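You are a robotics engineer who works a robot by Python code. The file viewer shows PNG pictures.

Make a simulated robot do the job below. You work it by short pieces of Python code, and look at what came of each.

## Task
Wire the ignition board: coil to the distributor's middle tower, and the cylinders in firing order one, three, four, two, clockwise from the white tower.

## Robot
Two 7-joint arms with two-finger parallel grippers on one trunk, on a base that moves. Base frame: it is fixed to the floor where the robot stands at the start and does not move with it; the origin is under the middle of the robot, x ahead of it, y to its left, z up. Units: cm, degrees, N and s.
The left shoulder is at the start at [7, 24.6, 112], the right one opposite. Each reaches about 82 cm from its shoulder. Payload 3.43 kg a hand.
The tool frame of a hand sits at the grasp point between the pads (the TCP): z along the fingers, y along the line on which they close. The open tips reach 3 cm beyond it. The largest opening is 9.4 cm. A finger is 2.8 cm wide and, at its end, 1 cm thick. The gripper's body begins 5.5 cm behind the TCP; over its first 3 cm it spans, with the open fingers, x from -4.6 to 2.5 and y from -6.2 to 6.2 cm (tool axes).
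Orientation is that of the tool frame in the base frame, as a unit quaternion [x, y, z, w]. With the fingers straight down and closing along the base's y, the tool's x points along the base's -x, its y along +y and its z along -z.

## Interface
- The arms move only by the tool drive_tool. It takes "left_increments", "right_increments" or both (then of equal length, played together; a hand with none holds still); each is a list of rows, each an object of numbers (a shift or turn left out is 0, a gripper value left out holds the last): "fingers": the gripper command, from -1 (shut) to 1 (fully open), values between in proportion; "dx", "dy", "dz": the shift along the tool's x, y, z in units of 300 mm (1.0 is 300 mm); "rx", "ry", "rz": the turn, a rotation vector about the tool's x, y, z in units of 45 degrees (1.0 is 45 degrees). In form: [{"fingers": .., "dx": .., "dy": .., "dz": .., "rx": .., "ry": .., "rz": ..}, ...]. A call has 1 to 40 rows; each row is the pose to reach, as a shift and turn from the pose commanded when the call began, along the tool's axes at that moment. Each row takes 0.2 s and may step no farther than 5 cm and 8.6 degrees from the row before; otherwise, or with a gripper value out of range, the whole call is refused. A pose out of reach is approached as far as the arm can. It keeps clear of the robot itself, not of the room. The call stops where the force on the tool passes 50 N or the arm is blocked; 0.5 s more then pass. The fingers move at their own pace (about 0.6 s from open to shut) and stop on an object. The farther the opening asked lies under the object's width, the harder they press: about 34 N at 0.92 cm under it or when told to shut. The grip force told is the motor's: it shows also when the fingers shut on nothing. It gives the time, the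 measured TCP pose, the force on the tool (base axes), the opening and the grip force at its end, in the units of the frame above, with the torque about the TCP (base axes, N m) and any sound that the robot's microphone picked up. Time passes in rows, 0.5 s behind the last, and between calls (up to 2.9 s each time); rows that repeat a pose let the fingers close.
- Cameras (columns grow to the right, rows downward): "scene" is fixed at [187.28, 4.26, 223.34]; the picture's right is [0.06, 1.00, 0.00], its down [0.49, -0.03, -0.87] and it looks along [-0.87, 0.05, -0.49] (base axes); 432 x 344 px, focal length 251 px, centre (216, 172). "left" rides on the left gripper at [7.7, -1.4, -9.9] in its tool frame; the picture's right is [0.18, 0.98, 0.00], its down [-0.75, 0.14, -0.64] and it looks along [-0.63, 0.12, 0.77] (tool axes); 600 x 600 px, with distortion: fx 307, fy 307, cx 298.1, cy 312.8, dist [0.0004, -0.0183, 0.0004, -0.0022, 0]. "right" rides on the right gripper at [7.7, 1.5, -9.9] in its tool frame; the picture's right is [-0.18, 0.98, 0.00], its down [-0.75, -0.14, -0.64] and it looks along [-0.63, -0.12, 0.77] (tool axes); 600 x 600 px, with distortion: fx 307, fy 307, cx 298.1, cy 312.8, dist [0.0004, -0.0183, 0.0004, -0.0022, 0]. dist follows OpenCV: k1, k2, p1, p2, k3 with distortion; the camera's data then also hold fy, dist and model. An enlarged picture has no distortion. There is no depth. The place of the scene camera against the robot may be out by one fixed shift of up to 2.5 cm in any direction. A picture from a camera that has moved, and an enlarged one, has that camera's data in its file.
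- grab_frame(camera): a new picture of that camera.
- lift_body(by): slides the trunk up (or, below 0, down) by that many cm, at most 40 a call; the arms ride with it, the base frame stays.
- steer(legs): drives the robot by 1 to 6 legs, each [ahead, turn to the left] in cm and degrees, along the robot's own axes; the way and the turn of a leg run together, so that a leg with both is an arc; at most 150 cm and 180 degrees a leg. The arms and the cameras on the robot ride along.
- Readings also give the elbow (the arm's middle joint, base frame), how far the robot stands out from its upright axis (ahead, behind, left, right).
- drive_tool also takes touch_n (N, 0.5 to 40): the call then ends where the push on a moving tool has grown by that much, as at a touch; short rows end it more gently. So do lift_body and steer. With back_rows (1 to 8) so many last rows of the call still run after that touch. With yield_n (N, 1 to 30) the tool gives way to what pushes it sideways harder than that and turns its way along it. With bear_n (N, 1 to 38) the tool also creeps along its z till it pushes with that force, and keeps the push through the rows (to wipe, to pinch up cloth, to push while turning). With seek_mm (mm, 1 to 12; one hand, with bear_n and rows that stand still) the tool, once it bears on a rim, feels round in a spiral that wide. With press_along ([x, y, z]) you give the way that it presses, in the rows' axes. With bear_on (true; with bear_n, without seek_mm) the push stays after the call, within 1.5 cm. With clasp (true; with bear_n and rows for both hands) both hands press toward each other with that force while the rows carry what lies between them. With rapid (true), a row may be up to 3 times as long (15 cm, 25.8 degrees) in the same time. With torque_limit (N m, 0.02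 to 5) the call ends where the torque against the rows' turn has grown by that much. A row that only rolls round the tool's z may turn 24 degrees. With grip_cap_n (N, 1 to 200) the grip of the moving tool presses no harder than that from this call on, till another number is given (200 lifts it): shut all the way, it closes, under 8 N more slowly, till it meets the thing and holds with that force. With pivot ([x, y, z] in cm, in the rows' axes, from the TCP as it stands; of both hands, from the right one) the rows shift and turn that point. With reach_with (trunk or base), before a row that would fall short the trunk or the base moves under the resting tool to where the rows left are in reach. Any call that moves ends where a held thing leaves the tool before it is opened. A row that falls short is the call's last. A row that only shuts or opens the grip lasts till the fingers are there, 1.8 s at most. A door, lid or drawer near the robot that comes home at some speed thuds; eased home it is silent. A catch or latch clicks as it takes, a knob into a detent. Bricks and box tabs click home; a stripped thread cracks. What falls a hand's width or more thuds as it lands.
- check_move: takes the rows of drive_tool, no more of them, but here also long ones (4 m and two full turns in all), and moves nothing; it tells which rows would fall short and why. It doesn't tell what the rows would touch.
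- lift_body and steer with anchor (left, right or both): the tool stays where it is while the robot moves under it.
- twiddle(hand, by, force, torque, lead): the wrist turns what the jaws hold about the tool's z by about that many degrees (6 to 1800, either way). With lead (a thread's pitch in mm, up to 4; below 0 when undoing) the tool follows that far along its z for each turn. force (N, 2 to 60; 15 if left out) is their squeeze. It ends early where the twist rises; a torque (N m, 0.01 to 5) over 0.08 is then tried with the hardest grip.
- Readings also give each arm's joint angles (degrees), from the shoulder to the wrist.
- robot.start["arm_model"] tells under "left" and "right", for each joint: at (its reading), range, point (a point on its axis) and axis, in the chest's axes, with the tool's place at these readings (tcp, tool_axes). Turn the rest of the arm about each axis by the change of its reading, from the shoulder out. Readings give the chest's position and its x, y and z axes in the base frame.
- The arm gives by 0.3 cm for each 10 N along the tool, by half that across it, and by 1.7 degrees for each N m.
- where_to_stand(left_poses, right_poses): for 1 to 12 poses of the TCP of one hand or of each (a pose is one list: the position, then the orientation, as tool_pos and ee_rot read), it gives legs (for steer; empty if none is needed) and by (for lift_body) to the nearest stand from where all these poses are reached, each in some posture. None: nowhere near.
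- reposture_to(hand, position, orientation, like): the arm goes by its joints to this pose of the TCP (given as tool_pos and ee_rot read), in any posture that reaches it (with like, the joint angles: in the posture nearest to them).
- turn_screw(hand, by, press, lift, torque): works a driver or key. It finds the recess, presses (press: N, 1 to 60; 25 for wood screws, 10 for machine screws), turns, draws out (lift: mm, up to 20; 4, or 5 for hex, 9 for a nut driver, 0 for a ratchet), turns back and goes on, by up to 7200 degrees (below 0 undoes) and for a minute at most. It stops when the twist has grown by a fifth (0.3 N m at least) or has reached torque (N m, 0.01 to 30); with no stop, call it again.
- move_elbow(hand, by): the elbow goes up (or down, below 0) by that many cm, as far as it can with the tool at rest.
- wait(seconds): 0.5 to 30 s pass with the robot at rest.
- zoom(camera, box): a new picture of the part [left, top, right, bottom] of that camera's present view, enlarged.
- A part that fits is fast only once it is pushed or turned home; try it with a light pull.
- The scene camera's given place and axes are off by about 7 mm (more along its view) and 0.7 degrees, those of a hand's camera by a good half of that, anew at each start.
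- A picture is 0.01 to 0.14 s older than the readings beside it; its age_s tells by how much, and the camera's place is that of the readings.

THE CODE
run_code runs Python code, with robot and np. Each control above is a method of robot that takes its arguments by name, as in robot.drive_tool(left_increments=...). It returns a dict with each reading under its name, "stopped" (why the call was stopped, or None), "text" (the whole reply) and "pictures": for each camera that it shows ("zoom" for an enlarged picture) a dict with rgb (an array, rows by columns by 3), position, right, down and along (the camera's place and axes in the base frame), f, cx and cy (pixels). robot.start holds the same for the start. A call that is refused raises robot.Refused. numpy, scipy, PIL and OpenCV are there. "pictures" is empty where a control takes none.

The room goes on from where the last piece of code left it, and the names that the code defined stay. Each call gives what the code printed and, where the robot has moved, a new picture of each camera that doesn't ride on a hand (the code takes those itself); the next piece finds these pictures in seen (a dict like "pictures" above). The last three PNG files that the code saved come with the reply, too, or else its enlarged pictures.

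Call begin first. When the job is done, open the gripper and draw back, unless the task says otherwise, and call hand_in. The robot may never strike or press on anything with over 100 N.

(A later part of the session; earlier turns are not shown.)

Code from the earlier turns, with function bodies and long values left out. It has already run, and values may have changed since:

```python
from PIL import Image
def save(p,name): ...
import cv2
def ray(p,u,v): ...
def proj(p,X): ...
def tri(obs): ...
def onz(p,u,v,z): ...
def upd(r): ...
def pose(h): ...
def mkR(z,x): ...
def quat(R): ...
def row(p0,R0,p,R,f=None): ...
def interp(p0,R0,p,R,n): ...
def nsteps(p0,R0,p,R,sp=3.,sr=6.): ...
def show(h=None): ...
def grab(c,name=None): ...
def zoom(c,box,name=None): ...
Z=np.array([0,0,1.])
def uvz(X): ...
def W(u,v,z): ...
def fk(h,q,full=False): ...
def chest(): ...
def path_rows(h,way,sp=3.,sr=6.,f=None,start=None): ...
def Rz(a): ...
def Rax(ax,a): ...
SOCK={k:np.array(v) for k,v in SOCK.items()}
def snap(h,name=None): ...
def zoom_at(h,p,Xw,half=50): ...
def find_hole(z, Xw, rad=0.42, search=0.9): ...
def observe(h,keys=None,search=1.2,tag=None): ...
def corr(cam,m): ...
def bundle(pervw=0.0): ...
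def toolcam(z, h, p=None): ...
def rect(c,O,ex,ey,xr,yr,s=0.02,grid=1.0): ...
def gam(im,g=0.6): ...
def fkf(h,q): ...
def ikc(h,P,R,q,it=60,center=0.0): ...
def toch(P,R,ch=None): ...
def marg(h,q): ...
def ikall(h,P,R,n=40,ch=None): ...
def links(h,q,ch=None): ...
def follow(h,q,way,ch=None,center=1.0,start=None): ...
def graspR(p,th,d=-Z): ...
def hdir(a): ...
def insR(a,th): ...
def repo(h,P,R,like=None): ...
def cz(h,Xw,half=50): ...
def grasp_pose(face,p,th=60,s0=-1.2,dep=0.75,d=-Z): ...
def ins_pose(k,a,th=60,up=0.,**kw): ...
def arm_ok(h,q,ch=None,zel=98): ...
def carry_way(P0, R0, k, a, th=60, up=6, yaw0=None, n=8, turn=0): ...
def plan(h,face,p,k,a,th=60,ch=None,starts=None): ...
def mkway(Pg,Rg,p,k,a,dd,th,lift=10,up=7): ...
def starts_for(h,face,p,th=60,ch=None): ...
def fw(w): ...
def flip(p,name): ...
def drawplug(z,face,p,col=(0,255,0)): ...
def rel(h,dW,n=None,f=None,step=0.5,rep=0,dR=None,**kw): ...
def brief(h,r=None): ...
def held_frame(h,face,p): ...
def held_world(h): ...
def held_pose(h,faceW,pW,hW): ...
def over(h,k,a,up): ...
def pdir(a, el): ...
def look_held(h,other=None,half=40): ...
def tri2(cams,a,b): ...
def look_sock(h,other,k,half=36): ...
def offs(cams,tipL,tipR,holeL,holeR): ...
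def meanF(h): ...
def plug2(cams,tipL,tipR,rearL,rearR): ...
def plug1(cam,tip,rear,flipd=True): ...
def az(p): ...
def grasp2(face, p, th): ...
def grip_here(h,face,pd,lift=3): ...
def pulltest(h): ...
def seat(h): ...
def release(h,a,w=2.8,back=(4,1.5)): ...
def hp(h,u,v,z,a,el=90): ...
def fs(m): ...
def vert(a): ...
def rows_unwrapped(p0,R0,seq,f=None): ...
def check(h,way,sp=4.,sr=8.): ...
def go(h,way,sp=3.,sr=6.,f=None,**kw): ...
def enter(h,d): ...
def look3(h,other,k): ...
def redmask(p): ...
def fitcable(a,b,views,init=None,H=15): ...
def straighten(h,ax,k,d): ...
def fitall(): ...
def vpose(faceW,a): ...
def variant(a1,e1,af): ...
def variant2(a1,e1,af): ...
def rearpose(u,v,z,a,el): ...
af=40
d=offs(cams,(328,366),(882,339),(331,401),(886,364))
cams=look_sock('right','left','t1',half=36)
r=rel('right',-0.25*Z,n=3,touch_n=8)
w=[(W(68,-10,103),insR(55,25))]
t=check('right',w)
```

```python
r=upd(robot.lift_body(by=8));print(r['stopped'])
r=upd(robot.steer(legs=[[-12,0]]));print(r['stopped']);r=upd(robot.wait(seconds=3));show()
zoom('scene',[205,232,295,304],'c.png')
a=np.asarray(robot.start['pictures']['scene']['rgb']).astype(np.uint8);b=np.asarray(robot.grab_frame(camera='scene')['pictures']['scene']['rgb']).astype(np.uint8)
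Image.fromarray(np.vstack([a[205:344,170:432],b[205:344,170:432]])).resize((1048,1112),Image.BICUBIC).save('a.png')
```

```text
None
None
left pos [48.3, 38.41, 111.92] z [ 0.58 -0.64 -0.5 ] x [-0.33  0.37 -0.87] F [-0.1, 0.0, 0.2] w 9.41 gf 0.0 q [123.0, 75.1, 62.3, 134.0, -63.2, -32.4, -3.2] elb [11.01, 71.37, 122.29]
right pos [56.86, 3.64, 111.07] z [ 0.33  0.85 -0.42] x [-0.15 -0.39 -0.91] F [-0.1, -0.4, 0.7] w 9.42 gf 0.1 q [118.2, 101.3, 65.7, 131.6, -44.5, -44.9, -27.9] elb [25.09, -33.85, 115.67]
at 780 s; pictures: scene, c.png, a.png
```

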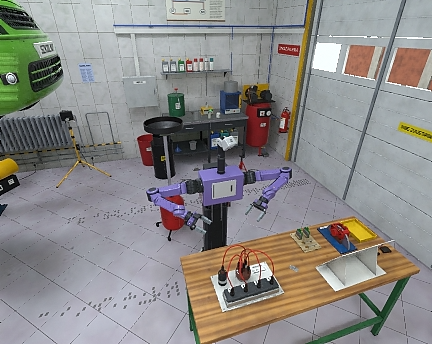

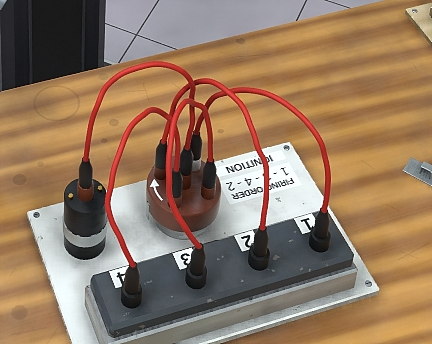

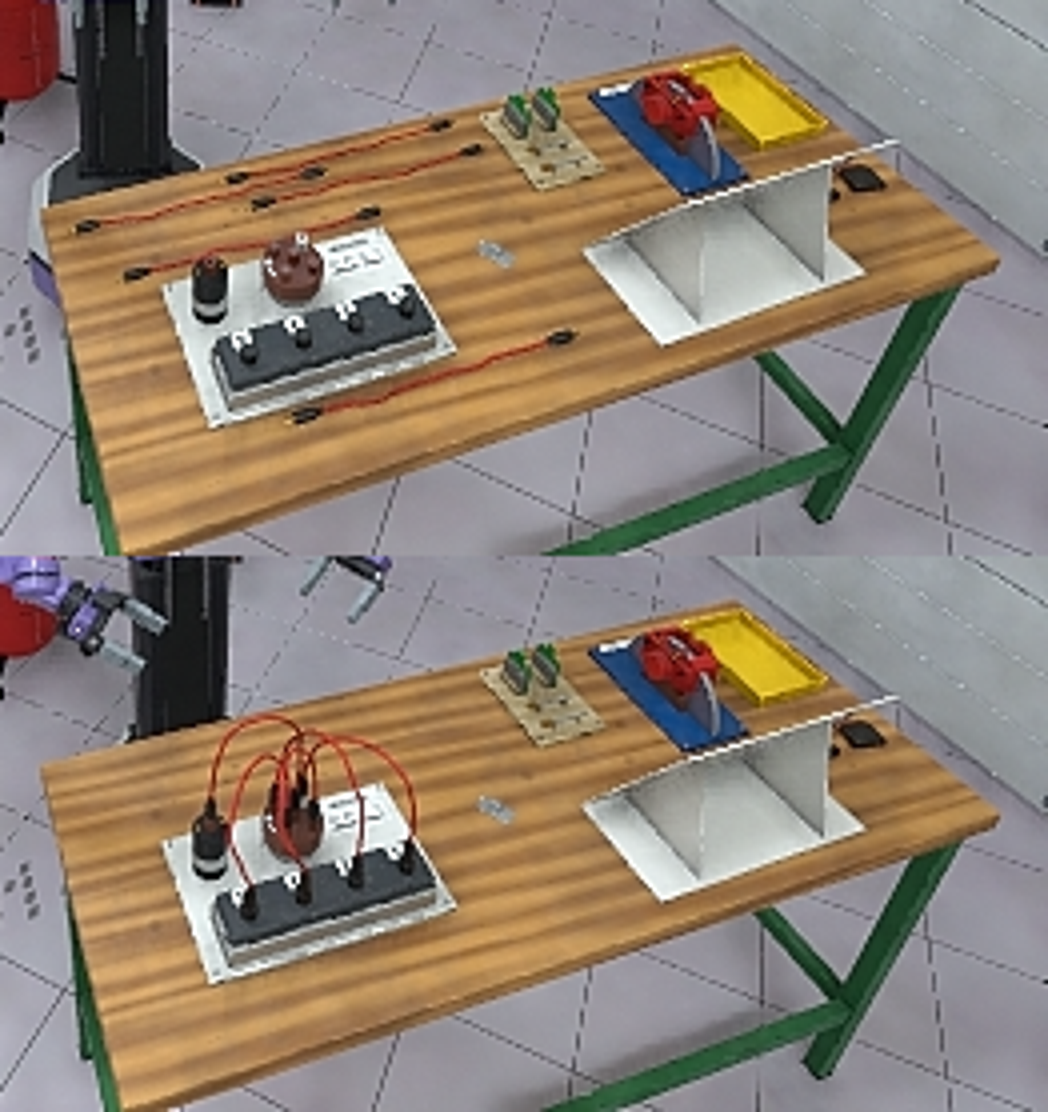

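Request:
hand_in()

```text
Handed in.
```

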